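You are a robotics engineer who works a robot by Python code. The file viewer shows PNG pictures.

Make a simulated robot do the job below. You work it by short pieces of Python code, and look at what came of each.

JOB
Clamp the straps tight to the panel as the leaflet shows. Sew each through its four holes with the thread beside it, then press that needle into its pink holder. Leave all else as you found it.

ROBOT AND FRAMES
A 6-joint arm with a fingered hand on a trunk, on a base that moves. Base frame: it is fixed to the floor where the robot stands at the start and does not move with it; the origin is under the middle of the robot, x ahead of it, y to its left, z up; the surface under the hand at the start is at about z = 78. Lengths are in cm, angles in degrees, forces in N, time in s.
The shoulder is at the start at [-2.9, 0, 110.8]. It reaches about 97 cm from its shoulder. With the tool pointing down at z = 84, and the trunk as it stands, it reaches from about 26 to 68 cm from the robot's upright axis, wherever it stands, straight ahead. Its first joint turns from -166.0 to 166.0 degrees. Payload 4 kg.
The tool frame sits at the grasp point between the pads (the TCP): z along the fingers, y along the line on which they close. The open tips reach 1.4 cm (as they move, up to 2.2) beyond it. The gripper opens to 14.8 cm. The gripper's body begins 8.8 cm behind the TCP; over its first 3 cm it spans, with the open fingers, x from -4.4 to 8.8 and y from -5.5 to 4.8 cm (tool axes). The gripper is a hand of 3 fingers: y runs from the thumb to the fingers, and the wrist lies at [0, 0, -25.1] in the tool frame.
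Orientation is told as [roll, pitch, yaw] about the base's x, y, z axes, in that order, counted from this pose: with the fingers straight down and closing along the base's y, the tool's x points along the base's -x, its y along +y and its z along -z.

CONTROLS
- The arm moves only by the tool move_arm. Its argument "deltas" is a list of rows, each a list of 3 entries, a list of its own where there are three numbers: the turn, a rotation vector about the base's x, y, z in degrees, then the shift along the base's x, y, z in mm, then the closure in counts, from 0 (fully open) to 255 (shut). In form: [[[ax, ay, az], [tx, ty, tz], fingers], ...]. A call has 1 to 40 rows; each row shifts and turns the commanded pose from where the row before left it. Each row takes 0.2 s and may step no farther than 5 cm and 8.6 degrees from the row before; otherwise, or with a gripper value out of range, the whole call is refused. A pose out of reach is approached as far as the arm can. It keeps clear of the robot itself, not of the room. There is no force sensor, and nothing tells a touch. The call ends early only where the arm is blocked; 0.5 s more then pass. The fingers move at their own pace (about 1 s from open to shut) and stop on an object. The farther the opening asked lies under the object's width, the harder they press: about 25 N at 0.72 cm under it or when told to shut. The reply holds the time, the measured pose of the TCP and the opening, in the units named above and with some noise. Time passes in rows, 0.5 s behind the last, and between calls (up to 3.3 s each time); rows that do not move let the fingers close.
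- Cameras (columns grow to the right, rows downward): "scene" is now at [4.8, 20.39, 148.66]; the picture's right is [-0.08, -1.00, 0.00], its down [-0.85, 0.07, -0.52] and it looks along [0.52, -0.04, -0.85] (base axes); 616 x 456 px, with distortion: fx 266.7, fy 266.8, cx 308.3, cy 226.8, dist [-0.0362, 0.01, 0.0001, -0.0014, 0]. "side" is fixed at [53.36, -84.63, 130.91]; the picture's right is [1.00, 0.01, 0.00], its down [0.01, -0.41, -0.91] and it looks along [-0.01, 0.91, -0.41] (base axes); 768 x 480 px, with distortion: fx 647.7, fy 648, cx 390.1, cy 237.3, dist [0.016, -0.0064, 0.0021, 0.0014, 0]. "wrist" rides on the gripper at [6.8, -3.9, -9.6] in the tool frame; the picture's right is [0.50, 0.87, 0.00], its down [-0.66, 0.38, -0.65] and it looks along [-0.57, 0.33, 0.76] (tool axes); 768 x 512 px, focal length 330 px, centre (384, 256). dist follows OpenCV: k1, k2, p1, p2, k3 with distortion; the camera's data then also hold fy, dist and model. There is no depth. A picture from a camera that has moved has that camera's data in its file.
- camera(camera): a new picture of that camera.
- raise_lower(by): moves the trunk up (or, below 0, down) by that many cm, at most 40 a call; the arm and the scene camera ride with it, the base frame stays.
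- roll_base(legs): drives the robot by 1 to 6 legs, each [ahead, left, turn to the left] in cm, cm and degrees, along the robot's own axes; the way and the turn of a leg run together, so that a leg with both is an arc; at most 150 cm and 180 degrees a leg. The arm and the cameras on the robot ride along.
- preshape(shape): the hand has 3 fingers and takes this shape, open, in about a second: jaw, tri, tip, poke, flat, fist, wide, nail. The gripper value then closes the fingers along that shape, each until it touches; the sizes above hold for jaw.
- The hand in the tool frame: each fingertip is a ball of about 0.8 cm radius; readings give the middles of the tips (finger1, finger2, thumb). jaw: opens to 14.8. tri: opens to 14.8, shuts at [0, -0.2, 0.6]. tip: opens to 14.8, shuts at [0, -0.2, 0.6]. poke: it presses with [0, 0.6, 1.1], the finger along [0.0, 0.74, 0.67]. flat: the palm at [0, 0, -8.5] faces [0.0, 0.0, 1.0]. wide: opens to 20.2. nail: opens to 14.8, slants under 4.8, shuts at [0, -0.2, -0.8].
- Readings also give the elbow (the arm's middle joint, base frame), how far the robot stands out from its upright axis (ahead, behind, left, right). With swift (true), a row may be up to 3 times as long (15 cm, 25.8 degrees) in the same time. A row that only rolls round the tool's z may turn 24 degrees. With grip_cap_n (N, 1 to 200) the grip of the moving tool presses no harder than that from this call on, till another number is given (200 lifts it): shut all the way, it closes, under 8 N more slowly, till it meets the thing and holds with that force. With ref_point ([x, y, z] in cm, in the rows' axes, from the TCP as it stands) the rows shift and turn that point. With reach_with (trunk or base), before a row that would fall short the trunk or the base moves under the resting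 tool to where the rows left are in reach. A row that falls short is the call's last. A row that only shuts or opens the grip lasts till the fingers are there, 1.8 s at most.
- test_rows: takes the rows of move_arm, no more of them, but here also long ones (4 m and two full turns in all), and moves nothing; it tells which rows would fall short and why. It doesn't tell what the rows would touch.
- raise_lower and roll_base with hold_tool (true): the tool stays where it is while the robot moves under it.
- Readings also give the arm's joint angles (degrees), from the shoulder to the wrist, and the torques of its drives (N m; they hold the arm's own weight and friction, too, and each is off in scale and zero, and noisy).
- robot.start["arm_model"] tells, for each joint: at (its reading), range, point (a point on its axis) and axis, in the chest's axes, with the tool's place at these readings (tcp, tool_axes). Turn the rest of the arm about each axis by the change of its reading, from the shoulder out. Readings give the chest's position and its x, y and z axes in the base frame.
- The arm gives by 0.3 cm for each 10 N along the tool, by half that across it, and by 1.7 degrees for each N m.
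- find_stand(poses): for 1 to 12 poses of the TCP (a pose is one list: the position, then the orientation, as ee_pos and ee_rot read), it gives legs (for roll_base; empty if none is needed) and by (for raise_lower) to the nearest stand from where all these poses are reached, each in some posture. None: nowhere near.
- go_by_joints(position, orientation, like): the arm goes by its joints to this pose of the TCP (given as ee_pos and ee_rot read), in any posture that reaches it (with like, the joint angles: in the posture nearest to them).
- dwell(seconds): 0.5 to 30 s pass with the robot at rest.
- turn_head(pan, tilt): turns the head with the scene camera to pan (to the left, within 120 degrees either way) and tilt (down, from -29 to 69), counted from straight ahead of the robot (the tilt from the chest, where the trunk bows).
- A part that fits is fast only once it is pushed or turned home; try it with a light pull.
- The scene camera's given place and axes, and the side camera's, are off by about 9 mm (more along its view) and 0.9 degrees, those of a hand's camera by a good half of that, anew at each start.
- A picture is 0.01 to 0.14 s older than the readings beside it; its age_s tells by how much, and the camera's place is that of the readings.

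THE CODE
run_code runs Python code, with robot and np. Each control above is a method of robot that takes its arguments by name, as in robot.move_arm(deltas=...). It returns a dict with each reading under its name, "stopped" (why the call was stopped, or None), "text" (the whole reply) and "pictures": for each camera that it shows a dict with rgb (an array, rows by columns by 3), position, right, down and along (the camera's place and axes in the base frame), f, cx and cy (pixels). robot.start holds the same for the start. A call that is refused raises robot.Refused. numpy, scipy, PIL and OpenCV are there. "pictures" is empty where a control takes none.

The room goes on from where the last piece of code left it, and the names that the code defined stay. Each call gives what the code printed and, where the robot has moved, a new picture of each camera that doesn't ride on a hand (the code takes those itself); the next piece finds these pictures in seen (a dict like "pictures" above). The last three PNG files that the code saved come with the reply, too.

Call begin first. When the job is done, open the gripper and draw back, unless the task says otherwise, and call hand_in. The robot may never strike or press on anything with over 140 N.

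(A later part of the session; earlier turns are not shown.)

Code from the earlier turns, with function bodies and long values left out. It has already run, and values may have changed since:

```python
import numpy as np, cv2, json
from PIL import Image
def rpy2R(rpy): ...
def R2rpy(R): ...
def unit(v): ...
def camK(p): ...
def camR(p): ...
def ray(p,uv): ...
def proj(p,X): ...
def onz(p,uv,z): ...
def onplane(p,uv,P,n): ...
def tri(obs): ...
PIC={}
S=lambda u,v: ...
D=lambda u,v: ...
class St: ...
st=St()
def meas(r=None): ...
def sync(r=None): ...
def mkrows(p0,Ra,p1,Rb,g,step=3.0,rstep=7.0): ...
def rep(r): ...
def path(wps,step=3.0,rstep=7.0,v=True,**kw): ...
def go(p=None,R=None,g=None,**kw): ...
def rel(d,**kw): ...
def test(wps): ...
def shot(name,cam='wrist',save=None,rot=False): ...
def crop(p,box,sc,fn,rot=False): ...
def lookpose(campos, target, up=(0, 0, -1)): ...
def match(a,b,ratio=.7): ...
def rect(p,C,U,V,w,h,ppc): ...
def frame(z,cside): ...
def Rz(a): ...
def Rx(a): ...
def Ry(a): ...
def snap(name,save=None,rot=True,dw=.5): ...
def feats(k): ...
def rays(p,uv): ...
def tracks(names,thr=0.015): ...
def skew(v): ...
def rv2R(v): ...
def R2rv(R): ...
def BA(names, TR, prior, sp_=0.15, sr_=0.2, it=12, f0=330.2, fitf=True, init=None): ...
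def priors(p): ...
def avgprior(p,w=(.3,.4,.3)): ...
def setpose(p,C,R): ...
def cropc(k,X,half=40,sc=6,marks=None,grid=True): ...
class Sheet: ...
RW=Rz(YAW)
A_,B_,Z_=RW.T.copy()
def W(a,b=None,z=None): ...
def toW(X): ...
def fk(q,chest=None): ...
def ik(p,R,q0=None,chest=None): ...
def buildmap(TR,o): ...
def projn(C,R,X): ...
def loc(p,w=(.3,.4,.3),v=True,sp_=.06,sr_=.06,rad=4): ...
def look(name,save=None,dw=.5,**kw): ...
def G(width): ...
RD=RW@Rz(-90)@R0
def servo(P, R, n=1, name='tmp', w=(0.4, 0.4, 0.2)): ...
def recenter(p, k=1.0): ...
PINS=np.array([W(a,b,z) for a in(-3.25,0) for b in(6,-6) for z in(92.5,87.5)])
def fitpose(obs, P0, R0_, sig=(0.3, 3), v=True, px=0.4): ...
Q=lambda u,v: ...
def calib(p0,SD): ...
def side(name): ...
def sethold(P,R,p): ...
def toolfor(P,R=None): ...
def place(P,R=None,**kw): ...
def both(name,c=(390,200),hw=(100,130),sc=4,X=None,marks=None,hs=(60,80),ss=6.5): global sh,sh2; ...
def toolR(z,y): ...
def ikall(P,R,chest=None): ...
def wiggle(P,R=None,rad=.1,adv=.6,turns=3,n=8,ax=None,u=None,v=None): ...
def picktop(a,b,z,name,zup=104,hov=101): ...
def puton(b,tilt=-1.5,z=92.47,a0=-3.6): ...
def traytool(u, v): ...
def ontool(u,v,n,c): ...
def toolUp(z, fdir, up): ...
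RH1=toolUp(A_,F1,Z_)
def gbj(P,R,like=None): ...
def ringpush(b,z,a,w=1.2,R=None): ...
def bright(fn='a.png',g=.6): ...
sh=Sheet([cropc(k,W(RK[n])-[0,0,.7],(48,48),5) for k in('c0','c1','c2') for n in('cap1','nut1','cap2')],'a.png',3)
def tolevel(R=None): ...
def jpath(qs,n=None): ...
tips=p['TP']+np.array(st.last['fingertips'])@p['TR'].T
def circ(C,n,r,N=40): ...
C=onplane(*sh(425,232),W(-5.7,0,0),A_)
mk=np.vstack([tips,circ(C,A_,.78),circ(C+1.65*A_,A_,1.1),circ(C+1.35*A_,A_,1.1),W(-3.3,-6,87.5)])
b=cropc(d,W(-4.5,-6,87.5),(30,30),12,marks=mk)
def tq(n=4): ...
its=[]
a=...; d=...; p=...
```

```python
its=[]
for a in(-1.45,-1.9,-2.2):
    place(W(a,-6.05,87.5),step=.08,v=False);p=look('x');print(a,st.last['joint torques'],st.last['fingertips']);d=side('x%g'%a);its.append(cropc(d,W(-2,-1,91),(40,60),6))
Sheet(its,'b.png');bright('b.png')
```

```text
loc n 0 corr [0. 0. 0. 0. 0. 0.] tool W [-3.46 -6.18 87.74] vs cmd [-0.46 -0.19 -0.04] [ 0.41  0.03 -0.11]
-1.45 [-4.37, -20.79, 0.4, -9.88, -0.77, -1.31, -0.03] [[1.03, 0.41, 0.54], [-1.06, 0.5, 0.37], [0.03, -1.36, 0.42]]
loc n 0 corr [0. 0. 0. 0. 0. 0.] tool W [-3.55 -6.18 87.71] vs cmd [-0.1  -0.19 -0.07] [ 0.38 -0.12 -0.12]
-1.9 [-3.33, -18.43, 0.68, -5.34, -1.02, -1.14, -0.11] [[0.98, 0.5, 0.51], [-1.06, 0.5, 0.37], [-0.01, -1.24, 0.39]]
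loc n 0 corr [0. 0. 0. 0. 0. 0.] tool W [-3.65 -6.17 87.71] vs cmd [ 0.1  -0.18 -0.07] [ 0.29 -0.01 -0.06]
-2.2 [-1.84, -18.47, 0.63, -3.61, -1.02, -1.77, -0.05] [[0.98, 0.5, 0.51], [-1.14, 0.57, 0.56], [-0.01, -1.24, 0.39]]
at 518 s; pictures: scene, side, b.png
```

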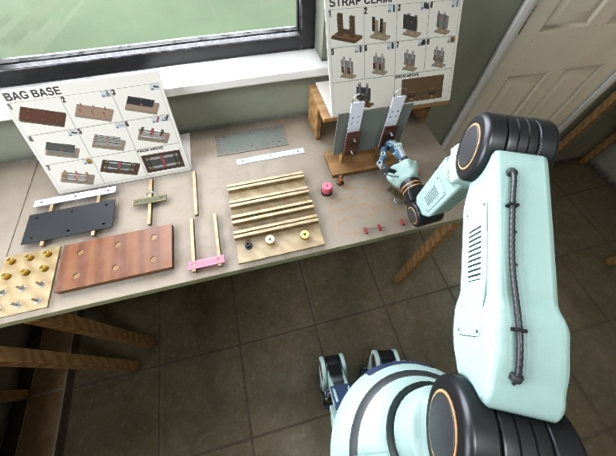

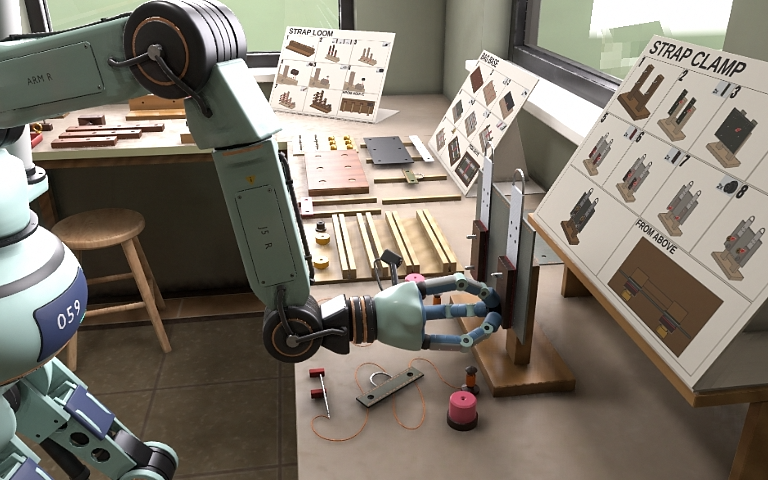

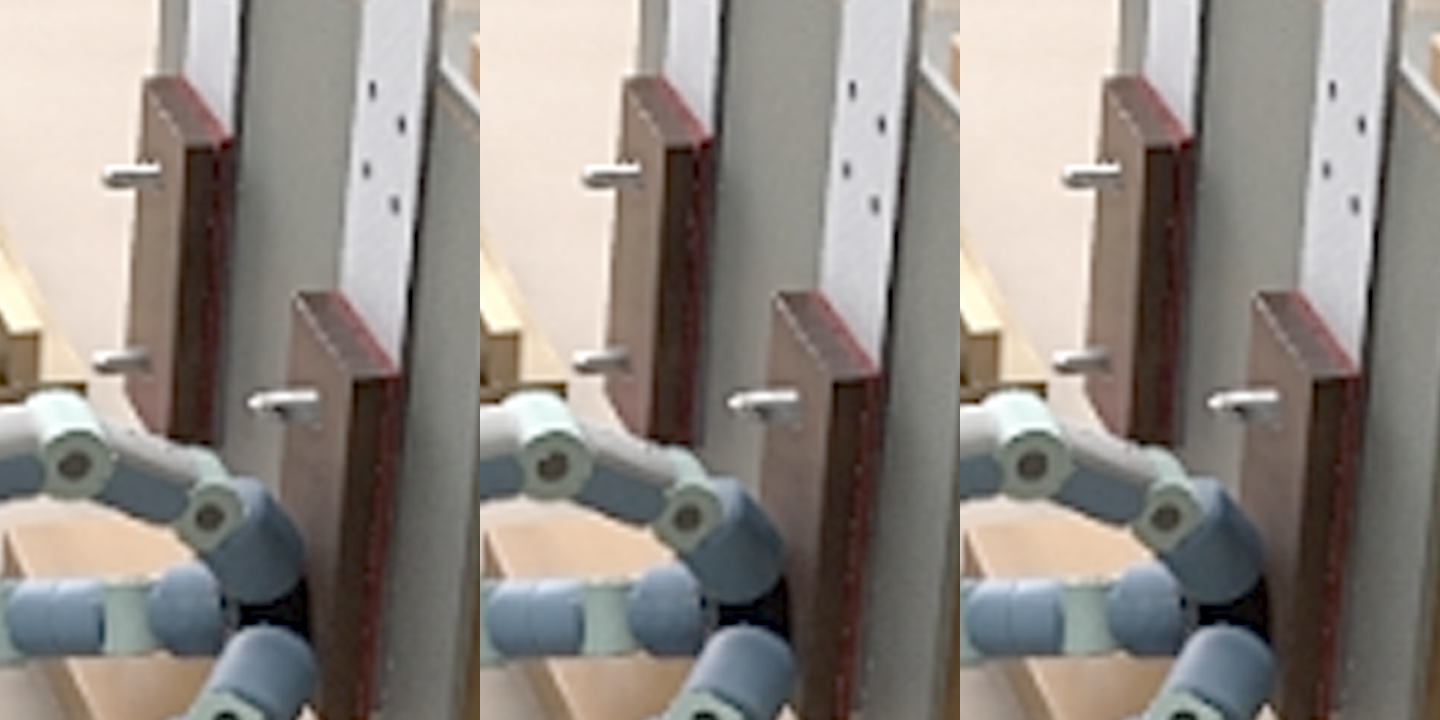

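```python
for a in(-2.35,-2.5):
    place(W(a,-6.12,87.47),step=.08,v=False);p=look('x');print(a,tq(3),st.last['fingertips']);d=side('x%g'%a);its.append(cropc(d,W(-2,-1,91),(40,60),6))
Sheet([cropc(k,W(-3,-6,87.5),(25,25),9) for k in('x-1.45','x-2.2','x-2.5')],'b.png');bright('b.png')
```

```text
loc n 0 corr [0. 0. 0. 0. 0. 0.] tool W [-3.7  -6.19 87.69] vs cmd [ 0.2  -0.13 -0.06] [ 0.29 -0.12 -0.06]
-2.35 [ -0.33 -16.94   0.5   -1.49  -0.84  -1.19  -0.05] [[0.98, 0.5, 0.51], [-1.14, 0.57, 0.56], [-0.01, -1.24, 0.39]]
loc n 0 corr [0. 0. 0. 0. 0. 0.] tool W [-4.12 -6.14 87.77] vs cmd [-0.07 -0.08  0.02] [ 0.31 -0.08 -0.01]
-2.5 [ -0.47 -17.73   0.6   -3.84  -0.51  -1.02  -0.11] [[1.0, 0.38, 0.51], [-1.1, 0.51, 0.38], [-0.01, -1.24, 0.39]]
at 524 s; pictures: scene, side, b.png
```

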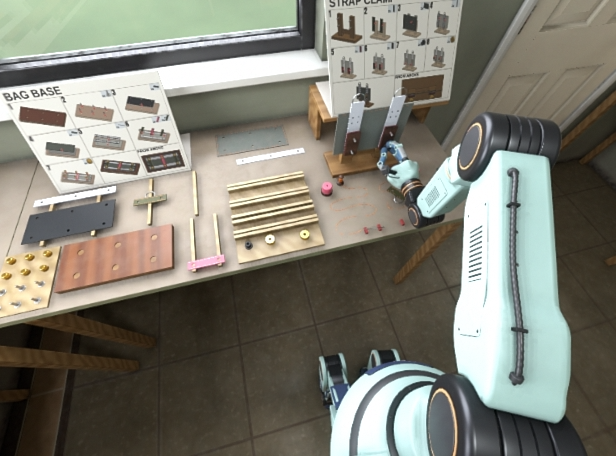

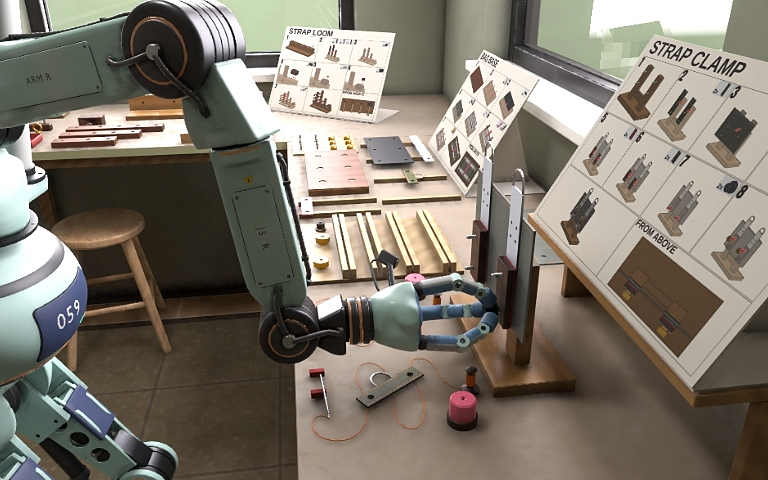

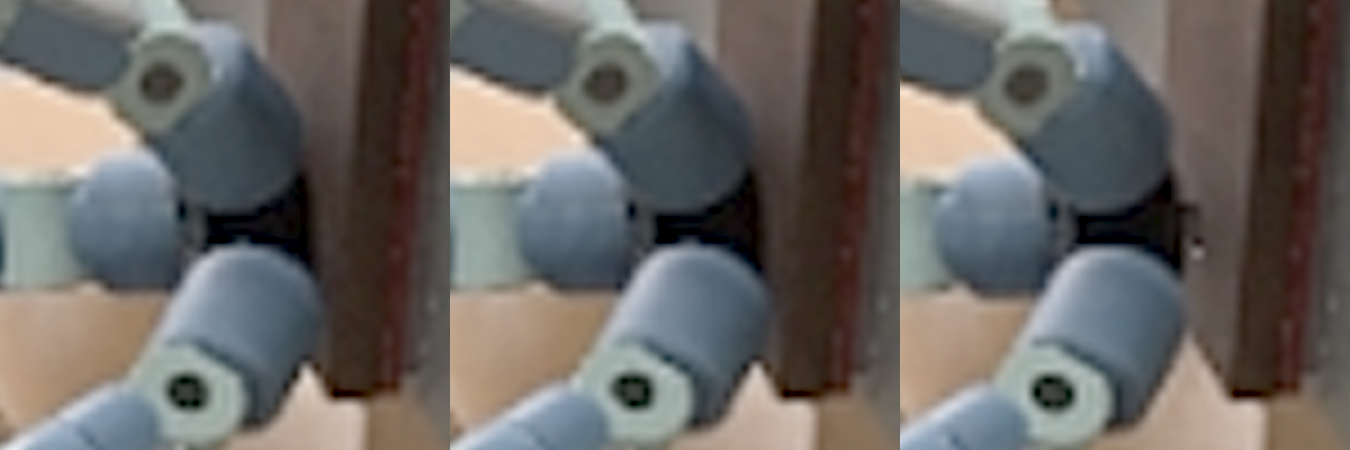

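```python
for a in(-1.45,-2.2,-1.85):
    place(W(a,-6.12,87.47),step=.08,v=False);p=look('x');print(a,tq(2));d=side('x%g'%a)
go(g=G(3),v=False);rel(-3*A_,step=1,v=False);side('x1');p=look('x');recenter(p,.8)
Sheet([cropc(k,W(-3,-6,87.5),(25,25),9) for k in('x-1.45','x-2.2','x1')],'b.png');bright('b.png')
```

```text
loc n 0 corr [0. 0. 0. 0. 0. 0.] tool W [-3.43 -6.16 87.7 ] vs cmd [-0.43 -0.1  -0.05] [ 0.3  -0.09 -0.03]
-1.45 [ -3.56 -19.79   0.38  -8.54  -0.67  -1.09  -0.06]
loc n 0 corr [0. 0. 0. 0. 0. 0.] tool W [-3.84 -6.19 87.69] vs cmd [-0.09 -0.13 -0.06] [ 0.32 -0.05 -0.03]
-2.2 [ -1.26 -17.75   0.52  -3.71  -0.77  -1.15  -0.07]
loc n 0 corr [0. 0. 0. 0. 0. 0.] tool W [-3.57 -6.16 87.68] vs cmd [-0.17 -0.1  -0.07] [ 0.31 -0.09 -0.06]
-1.85 [ -1.62 -18.55   0.53  -5.1   -0.7   -1.19  -0.07]
loc n 0 corr [0. 0. 0. 0. 0. 0.] tool W [-6.45 -6.08 87.69] vs cmd [-0.05 -0.02 -0.06] [ 0.33 -0.03  0.05]
at 539 s; pictures: scene, side, b.png
```

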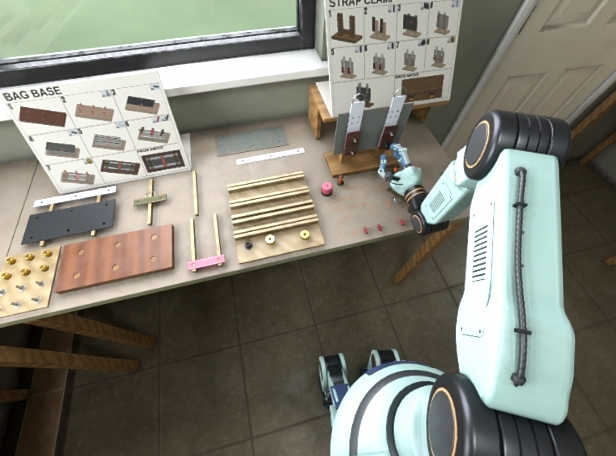

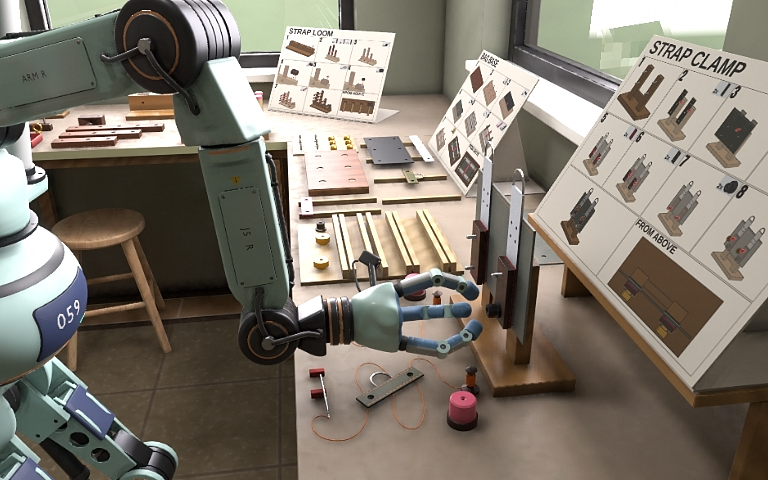

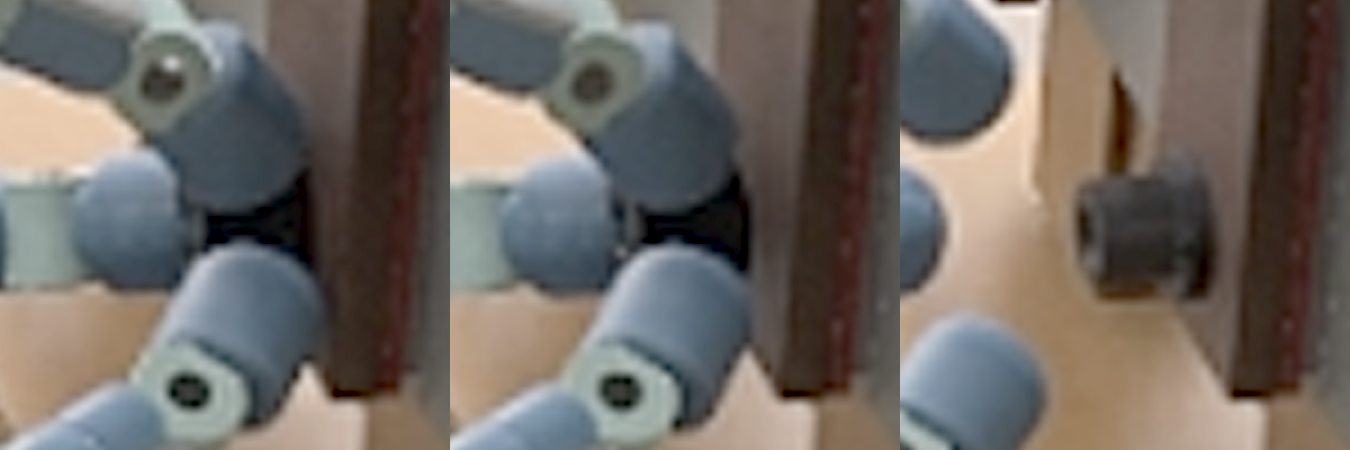

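```python
go(W(-3.5,-6.15,87.68),step=.7,v=False);go(g=255,v=False);p=look('x');print(tq(2),st.last['fingertips'])
P0=st.p.copy()
for da in(.4,.8,0,-.25,0):
    go(P0+da*A_,step=.1,v=False);p=look('x');print(da,tq(2));d=side('x%g'%da)
Sheet([cropc(k,W(-3,-6,87.5),(25,25),9) for k in('x0.8','x-0.25','x0')],'b.png');bright('b.png')
```

```text
loc n 0 corr [0. 0. 0. 0. 0. 0.] tool W [-3.57 -6.22 87.67] vs cmd [-0.07 -0.07 -0.01] [ 0.11  0.03 -0.  ]
[ -0.24 -18.38   0.59  -5.83  -0.22  -1.08  -0.15] [[0.9, 0.56, 0.53], [-0.99, 0.71, 0.51], [-0.1, -1.47, 0.51]]
loc n 0 corr [0. 0. 0. 0. 0. 0.] tool W [-3.41 -6.2  87.64] vs cmd [-0.31 -0.05 -0.04] [ 0.18 -0.09 -0.15]
0.4 [ -1.53 -19.54   0.4   -8.68  -0.19  -0.91  -0.1 ]
loc n 0 corr [0. 0. 0. 0. 0. 0.] tool W [-3.28 -6.22 87.65] vs cmd [-0.58 -0.07 -0.03] [ 0.2  -0.09 -0.2 ]
0.8 [ -3.59 -21.64   0.54 -13.82  -0.08  -0.77  -0.1 ]
loc n 0 corr [0. 0. 0. 0. 0. 0.] tool W [-3.54 -6.21 87.64] vs cmd [-0.04 -0.06 -0.04] [ 0.1  -0.13 -0.15]
0 [  2.91 -18.36   0.44  -5.11   0.25  -0.95  -0.11]
loc n 0 corr [0. 0. 0. 0. 0. 0.] tool W [-3.62 -6.2  87.64] vs cmd [ 0.13 -0.05 -0.04] [ 0.09 -0.09 -0.05]
-0.25 [  3.05 -17.55   0.57  -2.96  -0.02  -1.    -0.09]
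loc n 0 corr [0. 0. 0. 0. 0. 0.] tool W [-3.55 -6.19 87.64] vs cmd [-0.05 -0.04 -0.04] [ 0.1  -0.13 -0.22]
0 [  0.67 -18.23   0.4   -4.73  -0.28  -1.    -0.09]
at 556 s; pictures: scene, side, b.png
```

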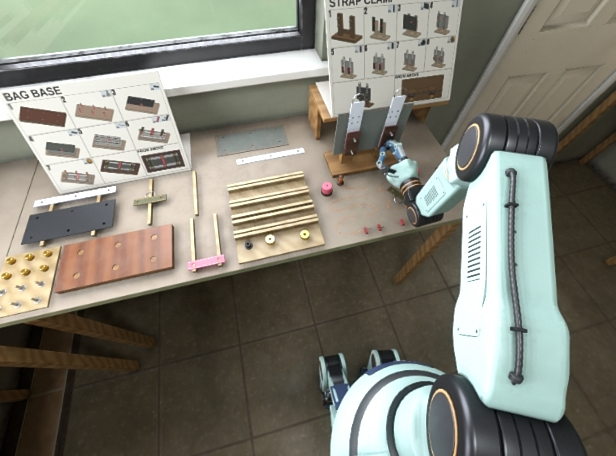

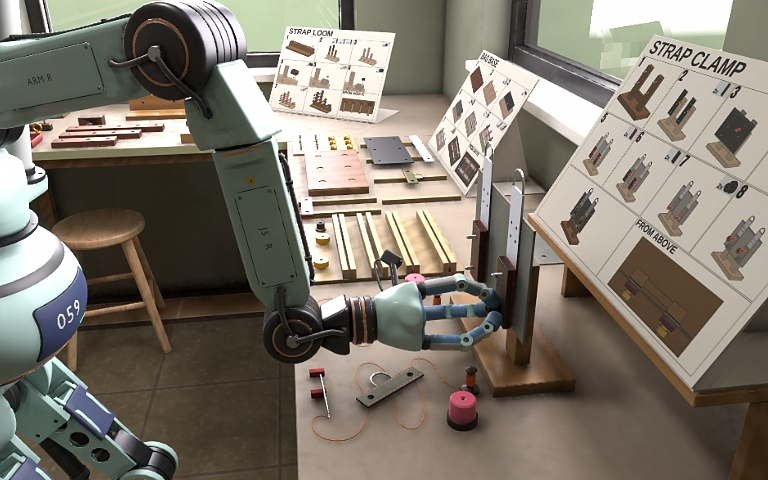

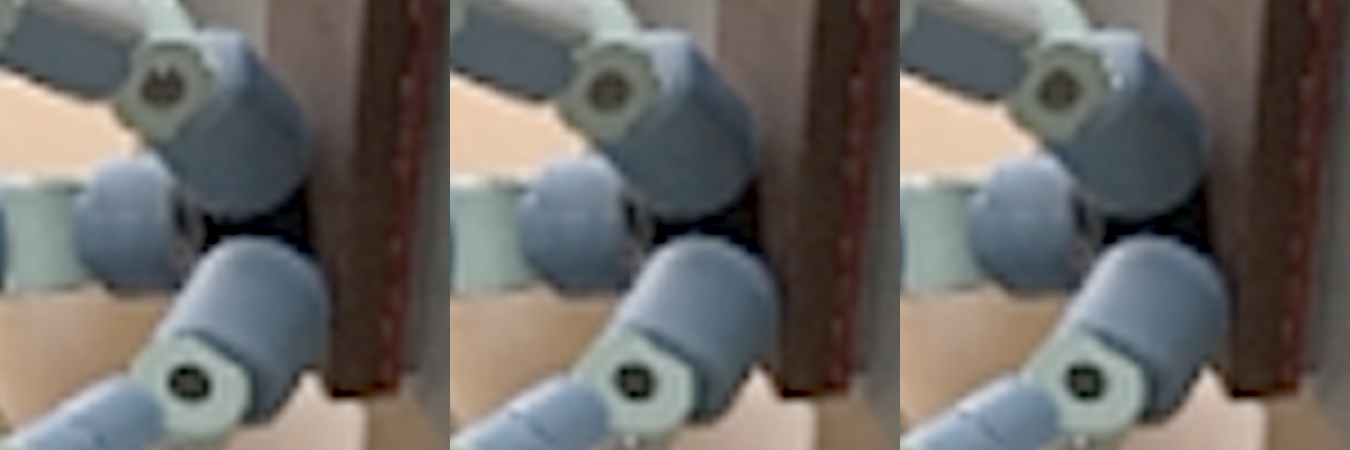

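```python
go(g=G(3),v=False);rel(-3*A_,step=1,v=False);side('x1')
def todown():
    path([(W(-14,10,96),RH1),(W(-20,33,100),None)],v=False)
    gbj(W(-22,33,100),RD,[q for q in ikall(W(-22,33,100),RD) if abs(q[4])<60][0])
def tolevel(R=None,q7=None):
    R=RH1 if R is None else R
    go(W(-22,30,106),RD,v=False)
    qh=[q for q in ikall(W(-18,30,102),R) if q[5]<0][0];q0=np.array(st.last['joint angles']);qm=(q0+qh)/2;qm[5]=-15;qm[4]=q0[4];qm[6]=q0[6]
    path(jpath([qm,qh]),rstep=8.5)
def picksmall(a,b,z,w,name):
    path([(W(a,b,90),RD,G(w)),(W(a,b,84),RD)],v=False);p=look(name+'a');recenter(p,.8);go(W(a,b,z),RD,step=.8,v=False);p=look(name+'b');i1=cropc(p,(385,215),(80,75),3.5)
    go(g=255,v=False);p=look(name+'c');print(st.last['fingertips'],st.last['grip_width']);rel([0,0,4],step=1,v=False);p=look(name+'d');print(st.last['fingertips'],st.last['grip_width']);Sheet([i1,cropc(p,(385,215),(80,75),3.5)],'a.png')
todown();picksmall(-22.6,43.03,80.35,2.2,'k1')
```

```text
t565 pos [ 40.41  24.26 100.07] rot [  0.1   0.  -80.1] err [-0.01 -0.09  0.07] [ 0.02 -0.1   0.35] w 3.07 q [-29.8, 20.7, 0.0, 97.3, -5.3, 54.7, 22.6] 
loc n 5 corr [ 0.01  0.01 -0.    0.02 -0.02  0.01] tool W [-22.65  42.97  84.06] vs cmd [-0.05 -0.06  0.06] [ 0.03 -0.12  0.22]
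loc n 3 corr [-0.    0.01 -0.01  0.04 -0.   -0.01] tool W [-22.55  43.1   80.38] vs cmd [0.05 0.07 0.03] [-0.02 -0.14 -0.2 ]
loc n 3 corr [-0.    0.   -0.    0.01  0.   -0.01] tool W [-22.46  43.1   80.38] vs cmd [0.14 0.07 0.03] [-0.05 -0.09 -0.18]
[[0.9, 0.68, 0.48], [-1.18, 0.6, 0.5], [0.02, -1.39, 0.42]] 1.34
loc n 7 corr [ 0.    0.    0.02 -0.02  0.    0.  ] tool W [-22.58  43.09  84.33] vs cmd [ 0.02  0.06 -0.02] [-0.07 -0.01 -0.19]
[[0.78, 0.5, 0.34], [-0.78, 0.46, 0.36], [0.03, -1.11, 0.44]] 1.21
at 572 s; pictures: scene, side, a.png
```

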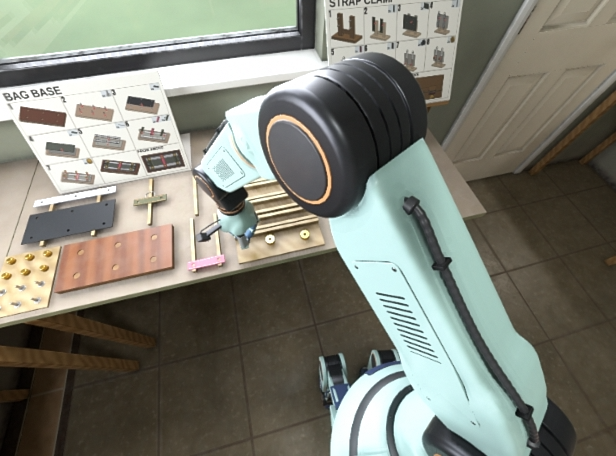

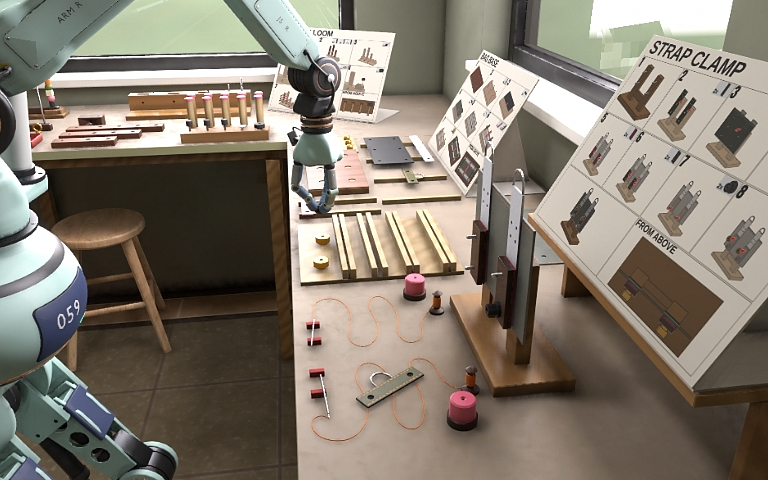

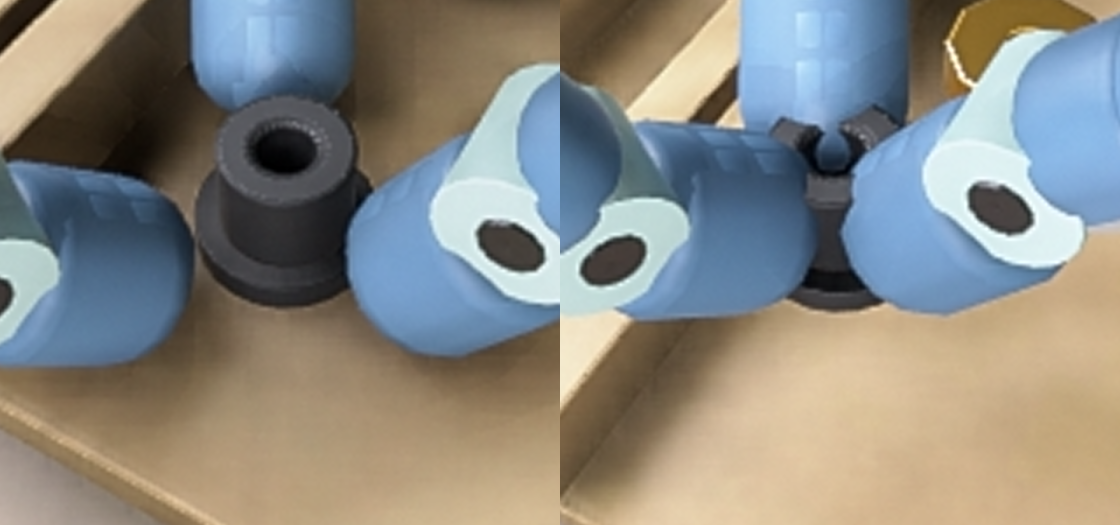

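```python
go(g=255,grip_cap_n=14,v=False);st.last=robot.dwell(seconds=1.5);p=look('k1e');print(st.last['fingertips'],st.last['grip_width']);Sheet([cropc(p,(385,215),(70,65),4)],'a.png')
```

```text
loc n 4 corr [-0.01  0.    0.01 -0.    0.01 -0.03] tool W [-22.6   43.1   84.32] vs cmd [-0.    0.07 -0.03] [-0.05 -0.01 -0.22]
[[0.78, 0.5, 0.34], [-0.81, 0.52, 0.5], [0.03, -1.11, 0.44]] 1.12
at 575 s; pictures: scene, side, a.png
```

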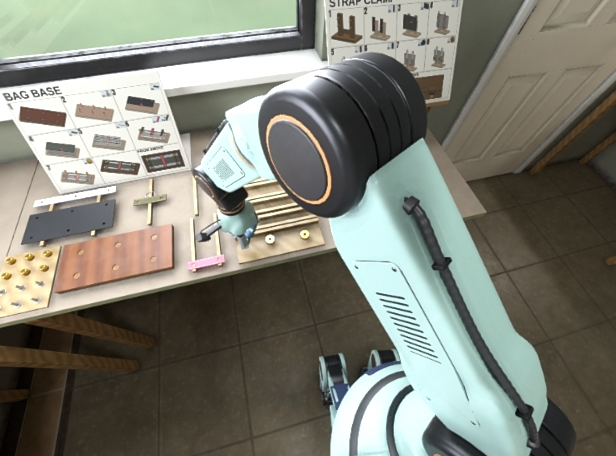

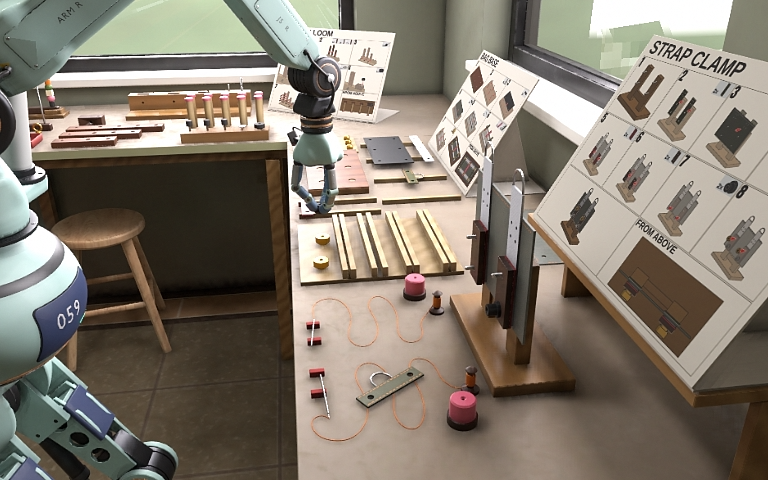

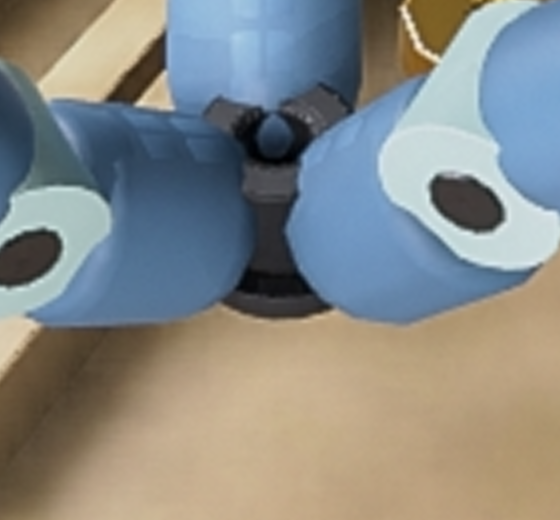

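```python
go(W(-22.6,43.03,80.4),RD,step=.8,v=False);go(g=G(2.4),v=False);p=look('k1f');i1=cropc(p,(385,215),(70,65),3.5)
rel([0,0,-.05],v=False);go(g=255,grip_cap_n=8,v=False);p=look('k1g');print(st.last['fingertips'],st.last['grip_width']);i2=cropc(p,(385,215),(70,65),3.5)
rel([0,0,3],step=1,v=False);st.last=robot.dwell(seconds=1.5);p=look('k1h');print(st.last['fingertips'],st.last['grip_width']);Sheet([i1,i2,cropc(p,(385,215),(70,65),3.5)],'a.png')
```

```text
loc n 5 corr [-0.    0.01 -0.01  0.02 -0.   -0.02] tool W [-22.52  43.06  80.45] vs cmd [0.08 0.03 0.05] [-0.04 -0.11 -0.23]
loc n 3 corr [ 0.01  0.   -0.01  0.02 -0.03  0.01] tool W [-22.49  43.06  80.38] vs cmd [0.11 0.03 0.03] [-0.04 -0.12 -0.2 ]
[[1.08, 0.59, 0.51], [-1.1, 0.57, 0.51], [0.02, -1.33, 0.55]] 1.16
loc n 2 corr [ 0.01  0.   -0.    0.02 -0.02  0.  ] tool W [-22.47  43.07  83.33] vs cmd [ 0.13  0.04 -0.02] [-0.04 -0.03 -0.21]
[[1.08, 0.59, 0.51], [-1.08, 0.7, 0.45], [-0.06, -1.16, 0.44]] 1.16
at 584 s; pictures: scene, side, a.png
```

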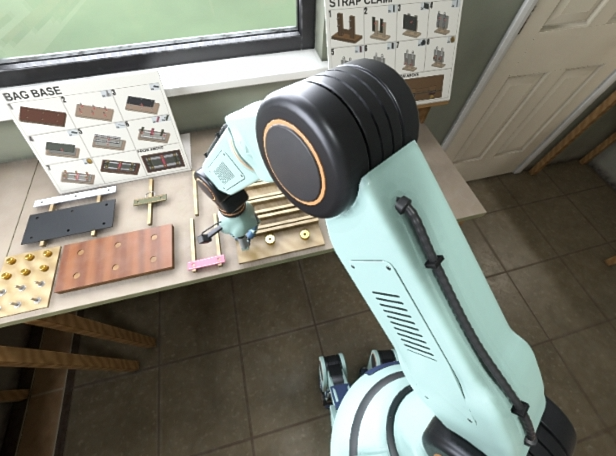

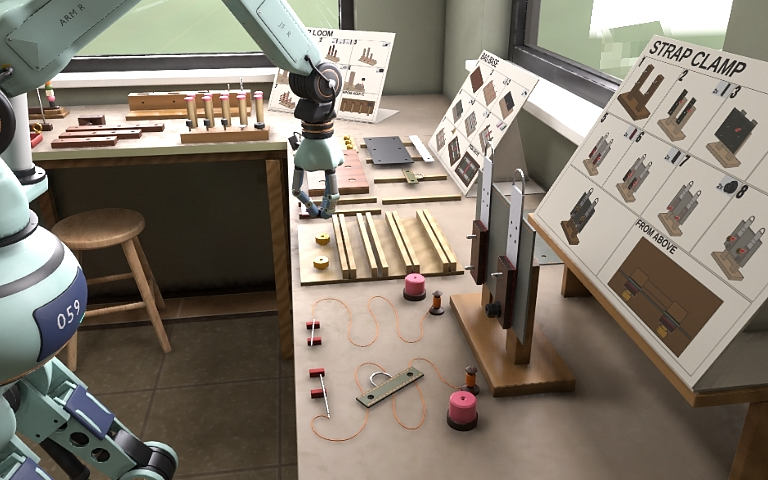

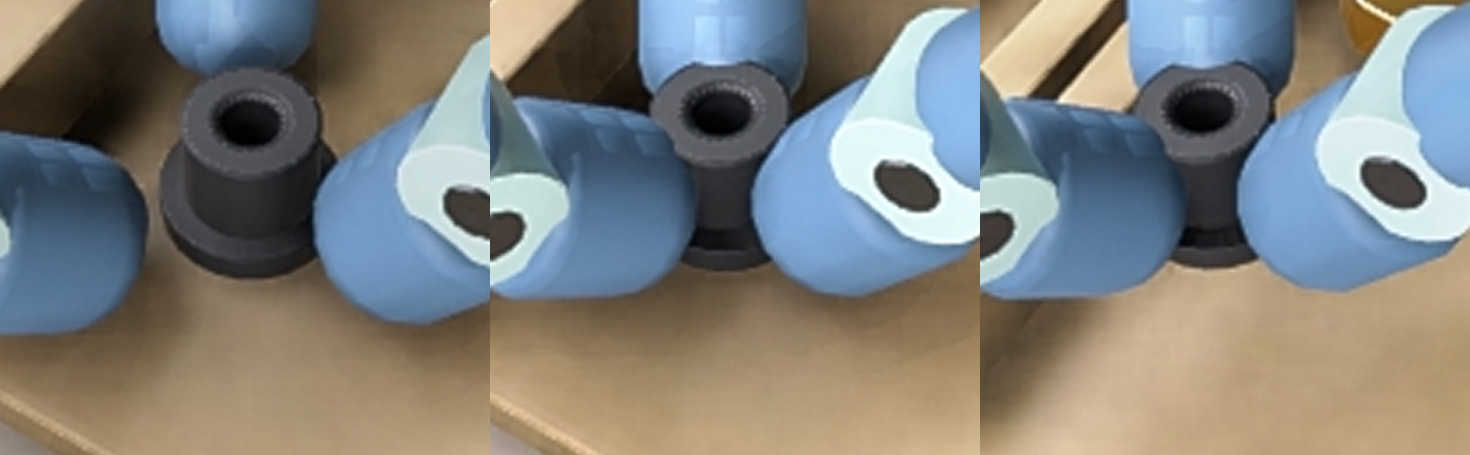

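```python
go(W(-22.6,43,92),v=False);tolevel()
path([(W(-14,12,96),RH1),(W(-9,6,89),None)],v=False);go(W(-5.7,6,87.7),step=1);p=both('k7',c=(385,215),hw=(70,70),sc=5,marks=PINS,X=W(-4,6,87.5),hs=(30,60),ss=10);bright();print(st.last['fingertips'])
```

```text
t593 pos [ 44.83  22.1  101.81] rot [ 89.7  60.  -80.5] err [-0.12 -0.03 -0.06] [ 0.04  0.07 -0.1 ] w 1.16 q [-34.4, 34.3, 0.0, 139.7, 24.2, -92.7, 56.1] 
t597 pos [61.13  0.6  87.76] rot [ 90.   60.1 -80.2] err [0.15 0.17 0.06] [0.1  0.02 0.25] w 1.16 q [4.8, 58.3, 0.0, 110.4, -14.7, -87.4, 61.5] 
loc n 0 corr [0. 0. 0. 0. 0. 0.] tool W [-5.62  6.04 87.73] vs cmd [0.08 0.04 0.03] [0.01 0.05 0.14]
[[1.05, 0.57, 0.47], [-0.99, 0.58, 0.58], [-0.01, -1.16, 0.32]]
at 597 s; pictures: scene, side, a.png
```

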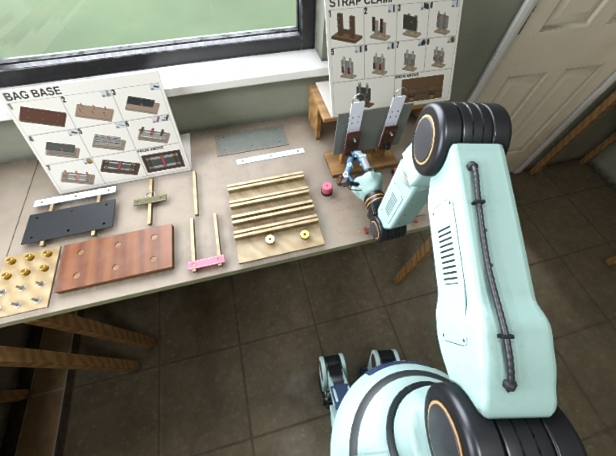

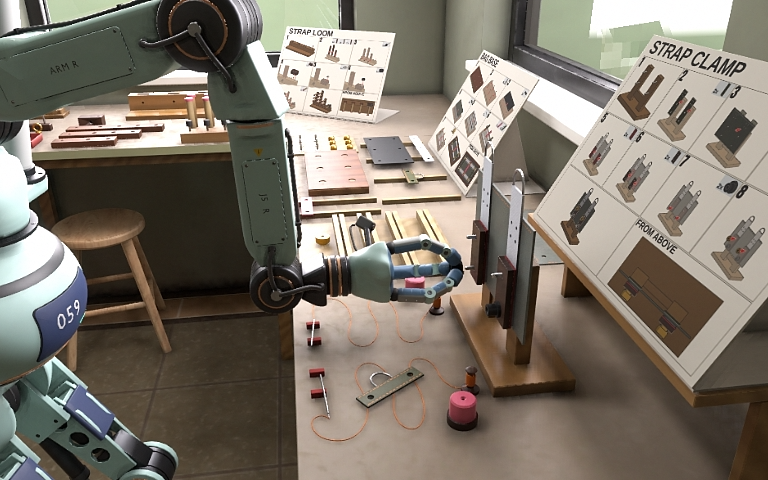

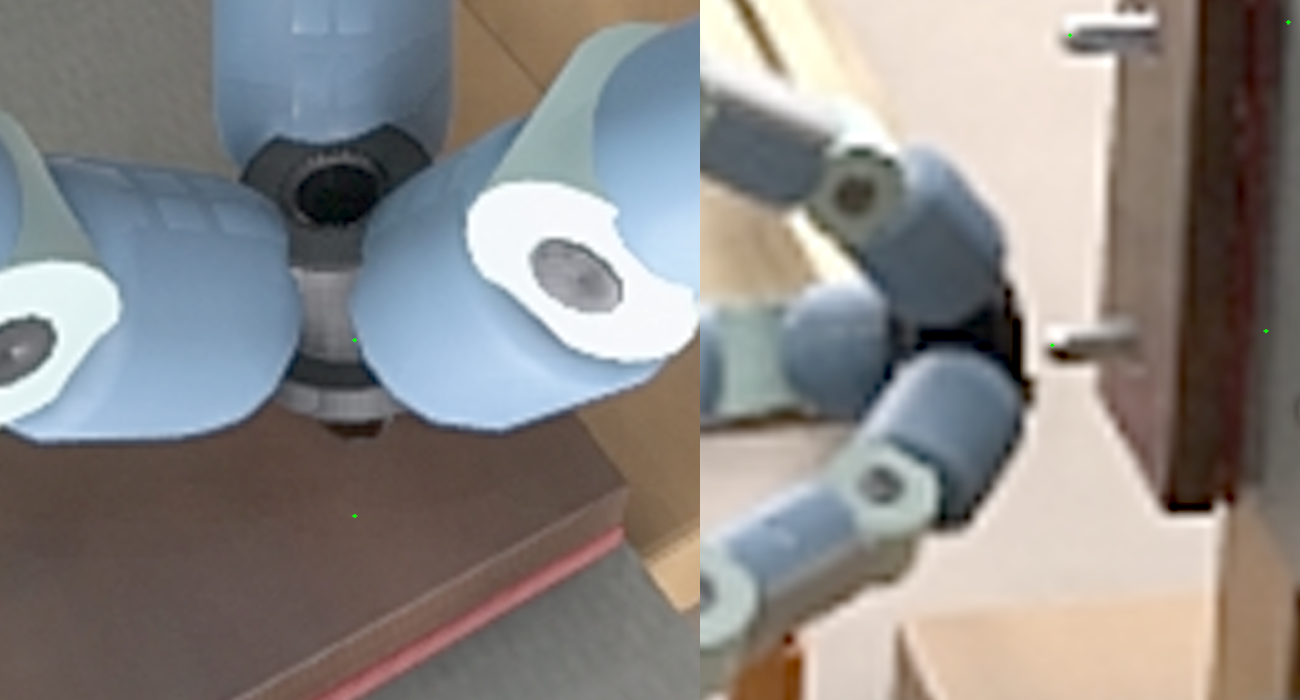

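```python
p=PIC['k7'];Ct=p['TP']+p['TR']@ontool(*sh(337,190)[1],np.array([0,0,1.]),0.1);print(toW(Ct),toW(tri([sh(337,190),sh(900,346)])[0]))
sethold(Ct+1.55*A_+[0,0,-.03],RW,p)
place(W(-3.6,6,87.5),v=False);wiggle(W(-3.6,6,87.5),rad=.09,adv=.7);place(W(-2.2,6,87.5),step=.1);p=both('k9',c=(385,215),hw=(60,60),sc=5,marks=PINS,X=W(-4,6,87.5),hs=(30,60),ss=10);bright();print(st.last['fingertips'],tq(2))
```

```text
[-5.52  6.04 87.68] [-5.53  6.03 87.66]
t603 pos [61.76  0.45 87.58] rot [ 90.3  60.  -80.1] err [-0.28 -0.11  0.03] [ 0.03 -0.15  0.09] w 1.16 q [4.7, 58.9, 0.0, 108.5, -14.5, -86.2, 61.7] 
t604 pos [62.71  0.65 87.56] rot [ 90.3  60.  -80.1] err [-0.02 -0.03  0.01] [ 0.03 -0.15  0.09] w 1.13 q [4.3, 59.1, 0.0, 107.0, -14.1, -85.0, 61.9] 
loc n 0 corr [0. 0. 0. 0. 0. 0.] tool W [-3.95  6.   87.57] vs cmd [-0.02  0.04  0.02] [ 0.03 -0.1   0.11]
[[0.92, 0.7, 0.56], [-1.09, 0.77, 0.5], [0.06, -1.02, 0.35]] [ -2.25 -16.15   0.47  -2.73  -0.85  -0.32  -0.07]
at 606 s; pictures: scene, side, a.png
```

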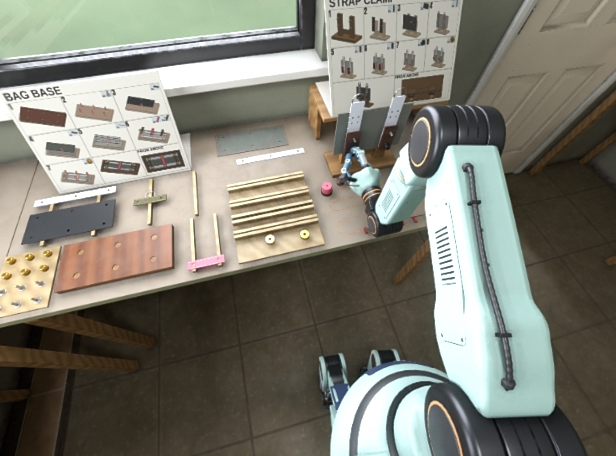

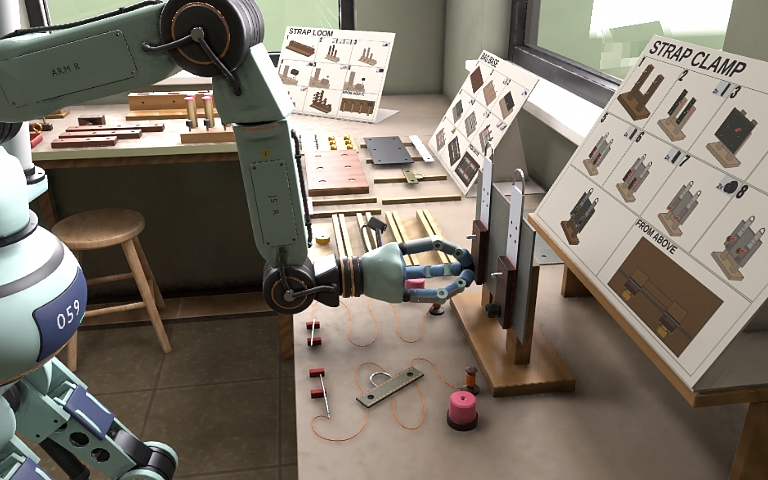

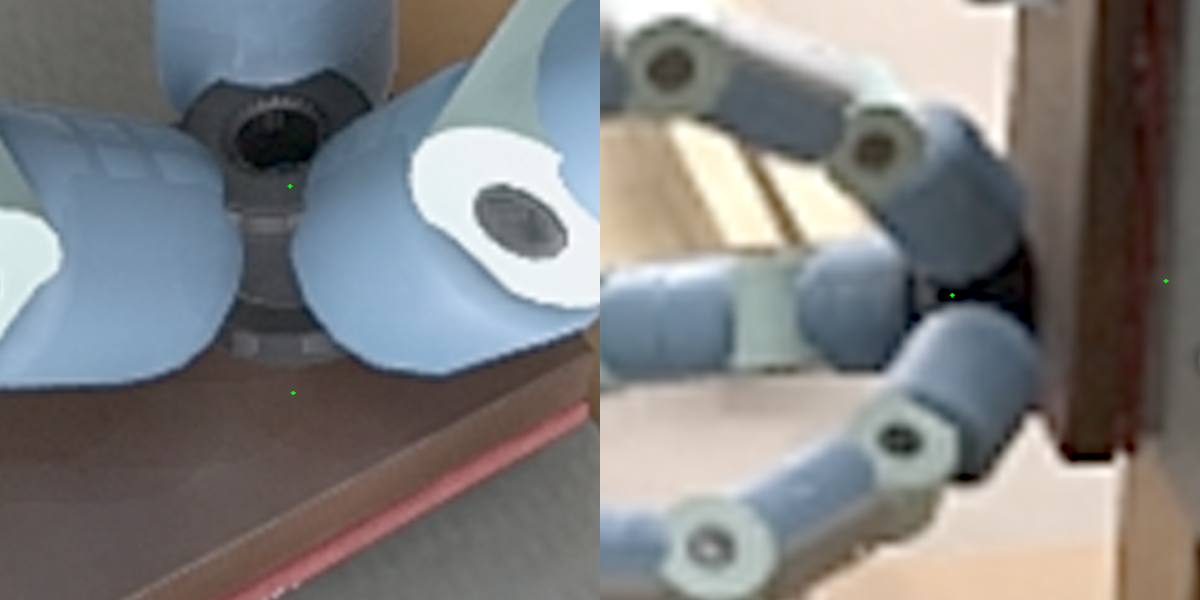

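```python
place(W(-1.85,6,87.5),step=.08,v=False);go(g=255,grip_cap_n=20,v=False);P0=st.p.copy();p=look('x');print(tq(2))
for da in(.4,.9,0,-.25,0):
    go(P0+da*A_,step=.1,v=False);p=look('x');print(da,tq(2));d=side('x%g'%da)
Sheet([cropc(k,W(-3,1,90),(40,55),6) for k in('x0.9','x-0.25','x0')],'b.png');bright('b.png')
```

```text
loc n 0 corr [0. 0. 0. 0. 0. 0.] tool W [-3.66  5.97 87.54] vs cmd [-0.08  0.02 -0.01] [ 0.03 -0.    0.08]
[ -1.69 -17.35   0.62  -4.48  -0.66  -0.84  -0.1 ]
loc n 0 corr [0. 0. 0. 0. 0. 0.] tool W [-3.49  5.92 87.64] vs cmd [-0.31 -0.04  0.09] [ 0.07 -0.08 -0.02]
0.4 [ -2.75 -18.51   0.35  -7.61  -0.69  -0.68  -0.06]
loc n 0 corr [0. 0. 0. 0. 0. 0.] tool W [-3.32  5.92 87.62] vs cmd [-0.64 -0.03  0.07] [ 0.09 -0.06  0.03]
0.9 [ -4.42 -18.73   0.47 -11.82  -0.81   0.12  -0.1 ]
loc n 0 corr [0. 0. 0. 0. 0. 0.] tool W [-3.6   5.92 87.62] vs cmd [-0.02 -0.04  0.07] [ 0.07 -0.15  0.09]
0 [ -1.51 -16.12   0.41  -2.51  -0.67  -0.35  -0.1 ]
loc n 0 corr [0. 0. 0. 0. 0. 0.] tool W [-3.68  5.97 87.59] vs cmd [0.15 0.01 0.04] [ 0.03 -0.17  0.04]
-0.25 [ -0.59 -15.5    0.51  -0.43  -0.58  -0.46  -0.1 ]
loc n 0 corr [0. 0. 0. 0. 0. 0.] tool W [-3.64  5.94 87.61] vs cmd [-0.06 -0.02  0.06] [ 0.03 -0.01  0.07]
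0 [ -1.94 -16.95   0.46  -3.49  -0.78  -0.9   -0.08]
at 623 s; pictures: scene, side, b.png
```

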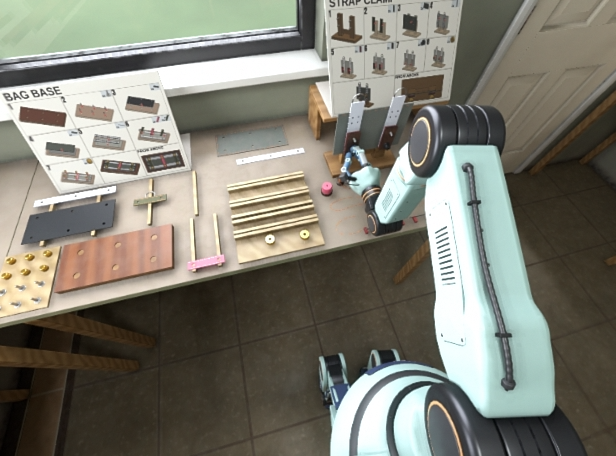

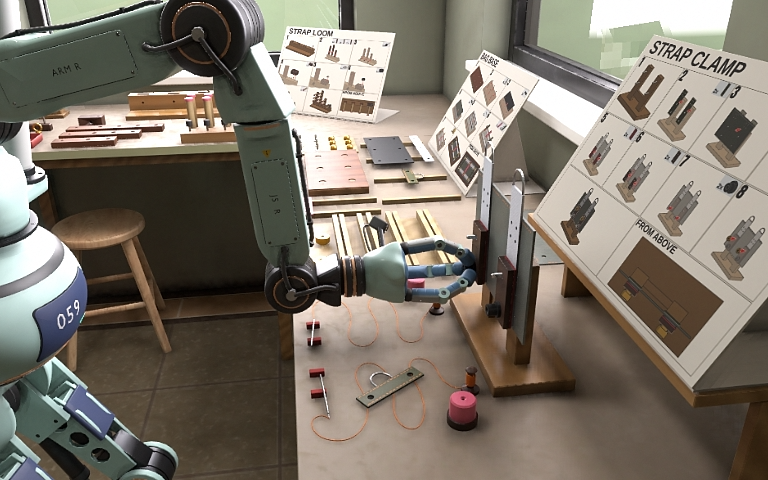

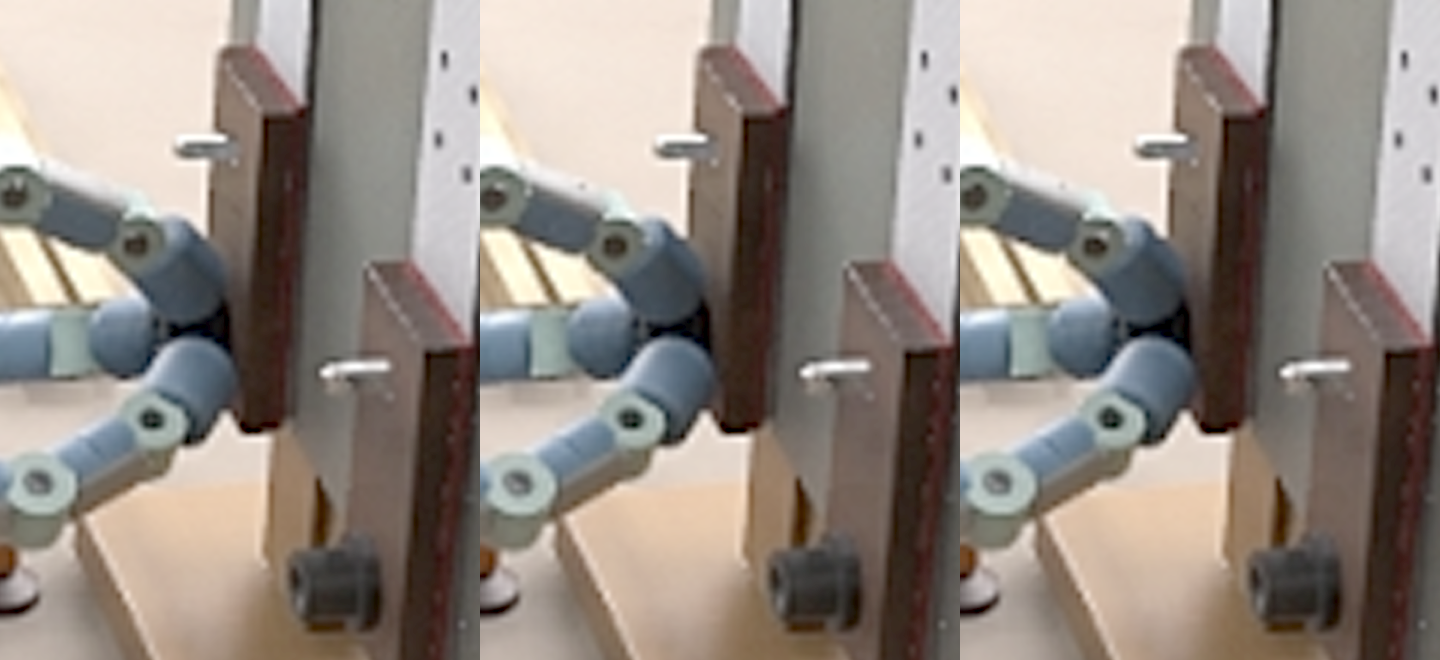

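```python
go(g=G(3),v=False);rel(-4*A_,step=1,v=False)
todown();go(g=G(3.5),grip_cap_n=12,v=False);picksmall(-22.72,36.7,80.42,3.5,'n1')
```

```text
t631 pos [40.4  24.3  99.86] rot [ -0.1   0.  -80.2] err [-0.02 -0.05 -0.14] [-0.02  0.1   0.25] w 3.14 q [-29.7, 20.8, 0.0, 97.2, -5.0, 54.9, 22.4] 
loc n 3 corr [-0.    0.03 -0.03  0.09 -0.02 -0.02] tool W [-22.74  36.82  84.03] vs cmd [-0.02  0.12  0.03] [0.12 0.01 0.07]
loc n 7 corr [ 0.01  0.02 -0.02  0.07 -0.04  0.02] tool W [-22.65  36.69  80.4 ] vs cmd [ 0.07 -0.01 -0.02] [ 0.03 -0.04  0.11]
loc n 5 corr [ 0.03  0.01 -0.02  0.06 -0.06  0.04] tool W [-22.66  36.74  80.41] vs cmd [ 0.06  0.04 -0.01] [ 0.07 -0.    0.13]
[[1.58, 0.93, 0.63], [-1.49, 0.78, 0.59], [-0.03, -1.86, 0.57]] 2.28
loc n 6 corr [ 0.01 -0.03 -0.03  0.07 -0.05 -0.02] tool W [-22.75  36.62  84.41] vs cmd [-0.03 -0.08 -0.01] [0.07 0.01 0.08]
[[1.58, 0.93, 0.63], [-1.54, 0.87, 0.49], [-0.03, -1.86, 0.57]] 2.32
at 639 s; pictures: scene, side, a.png
```

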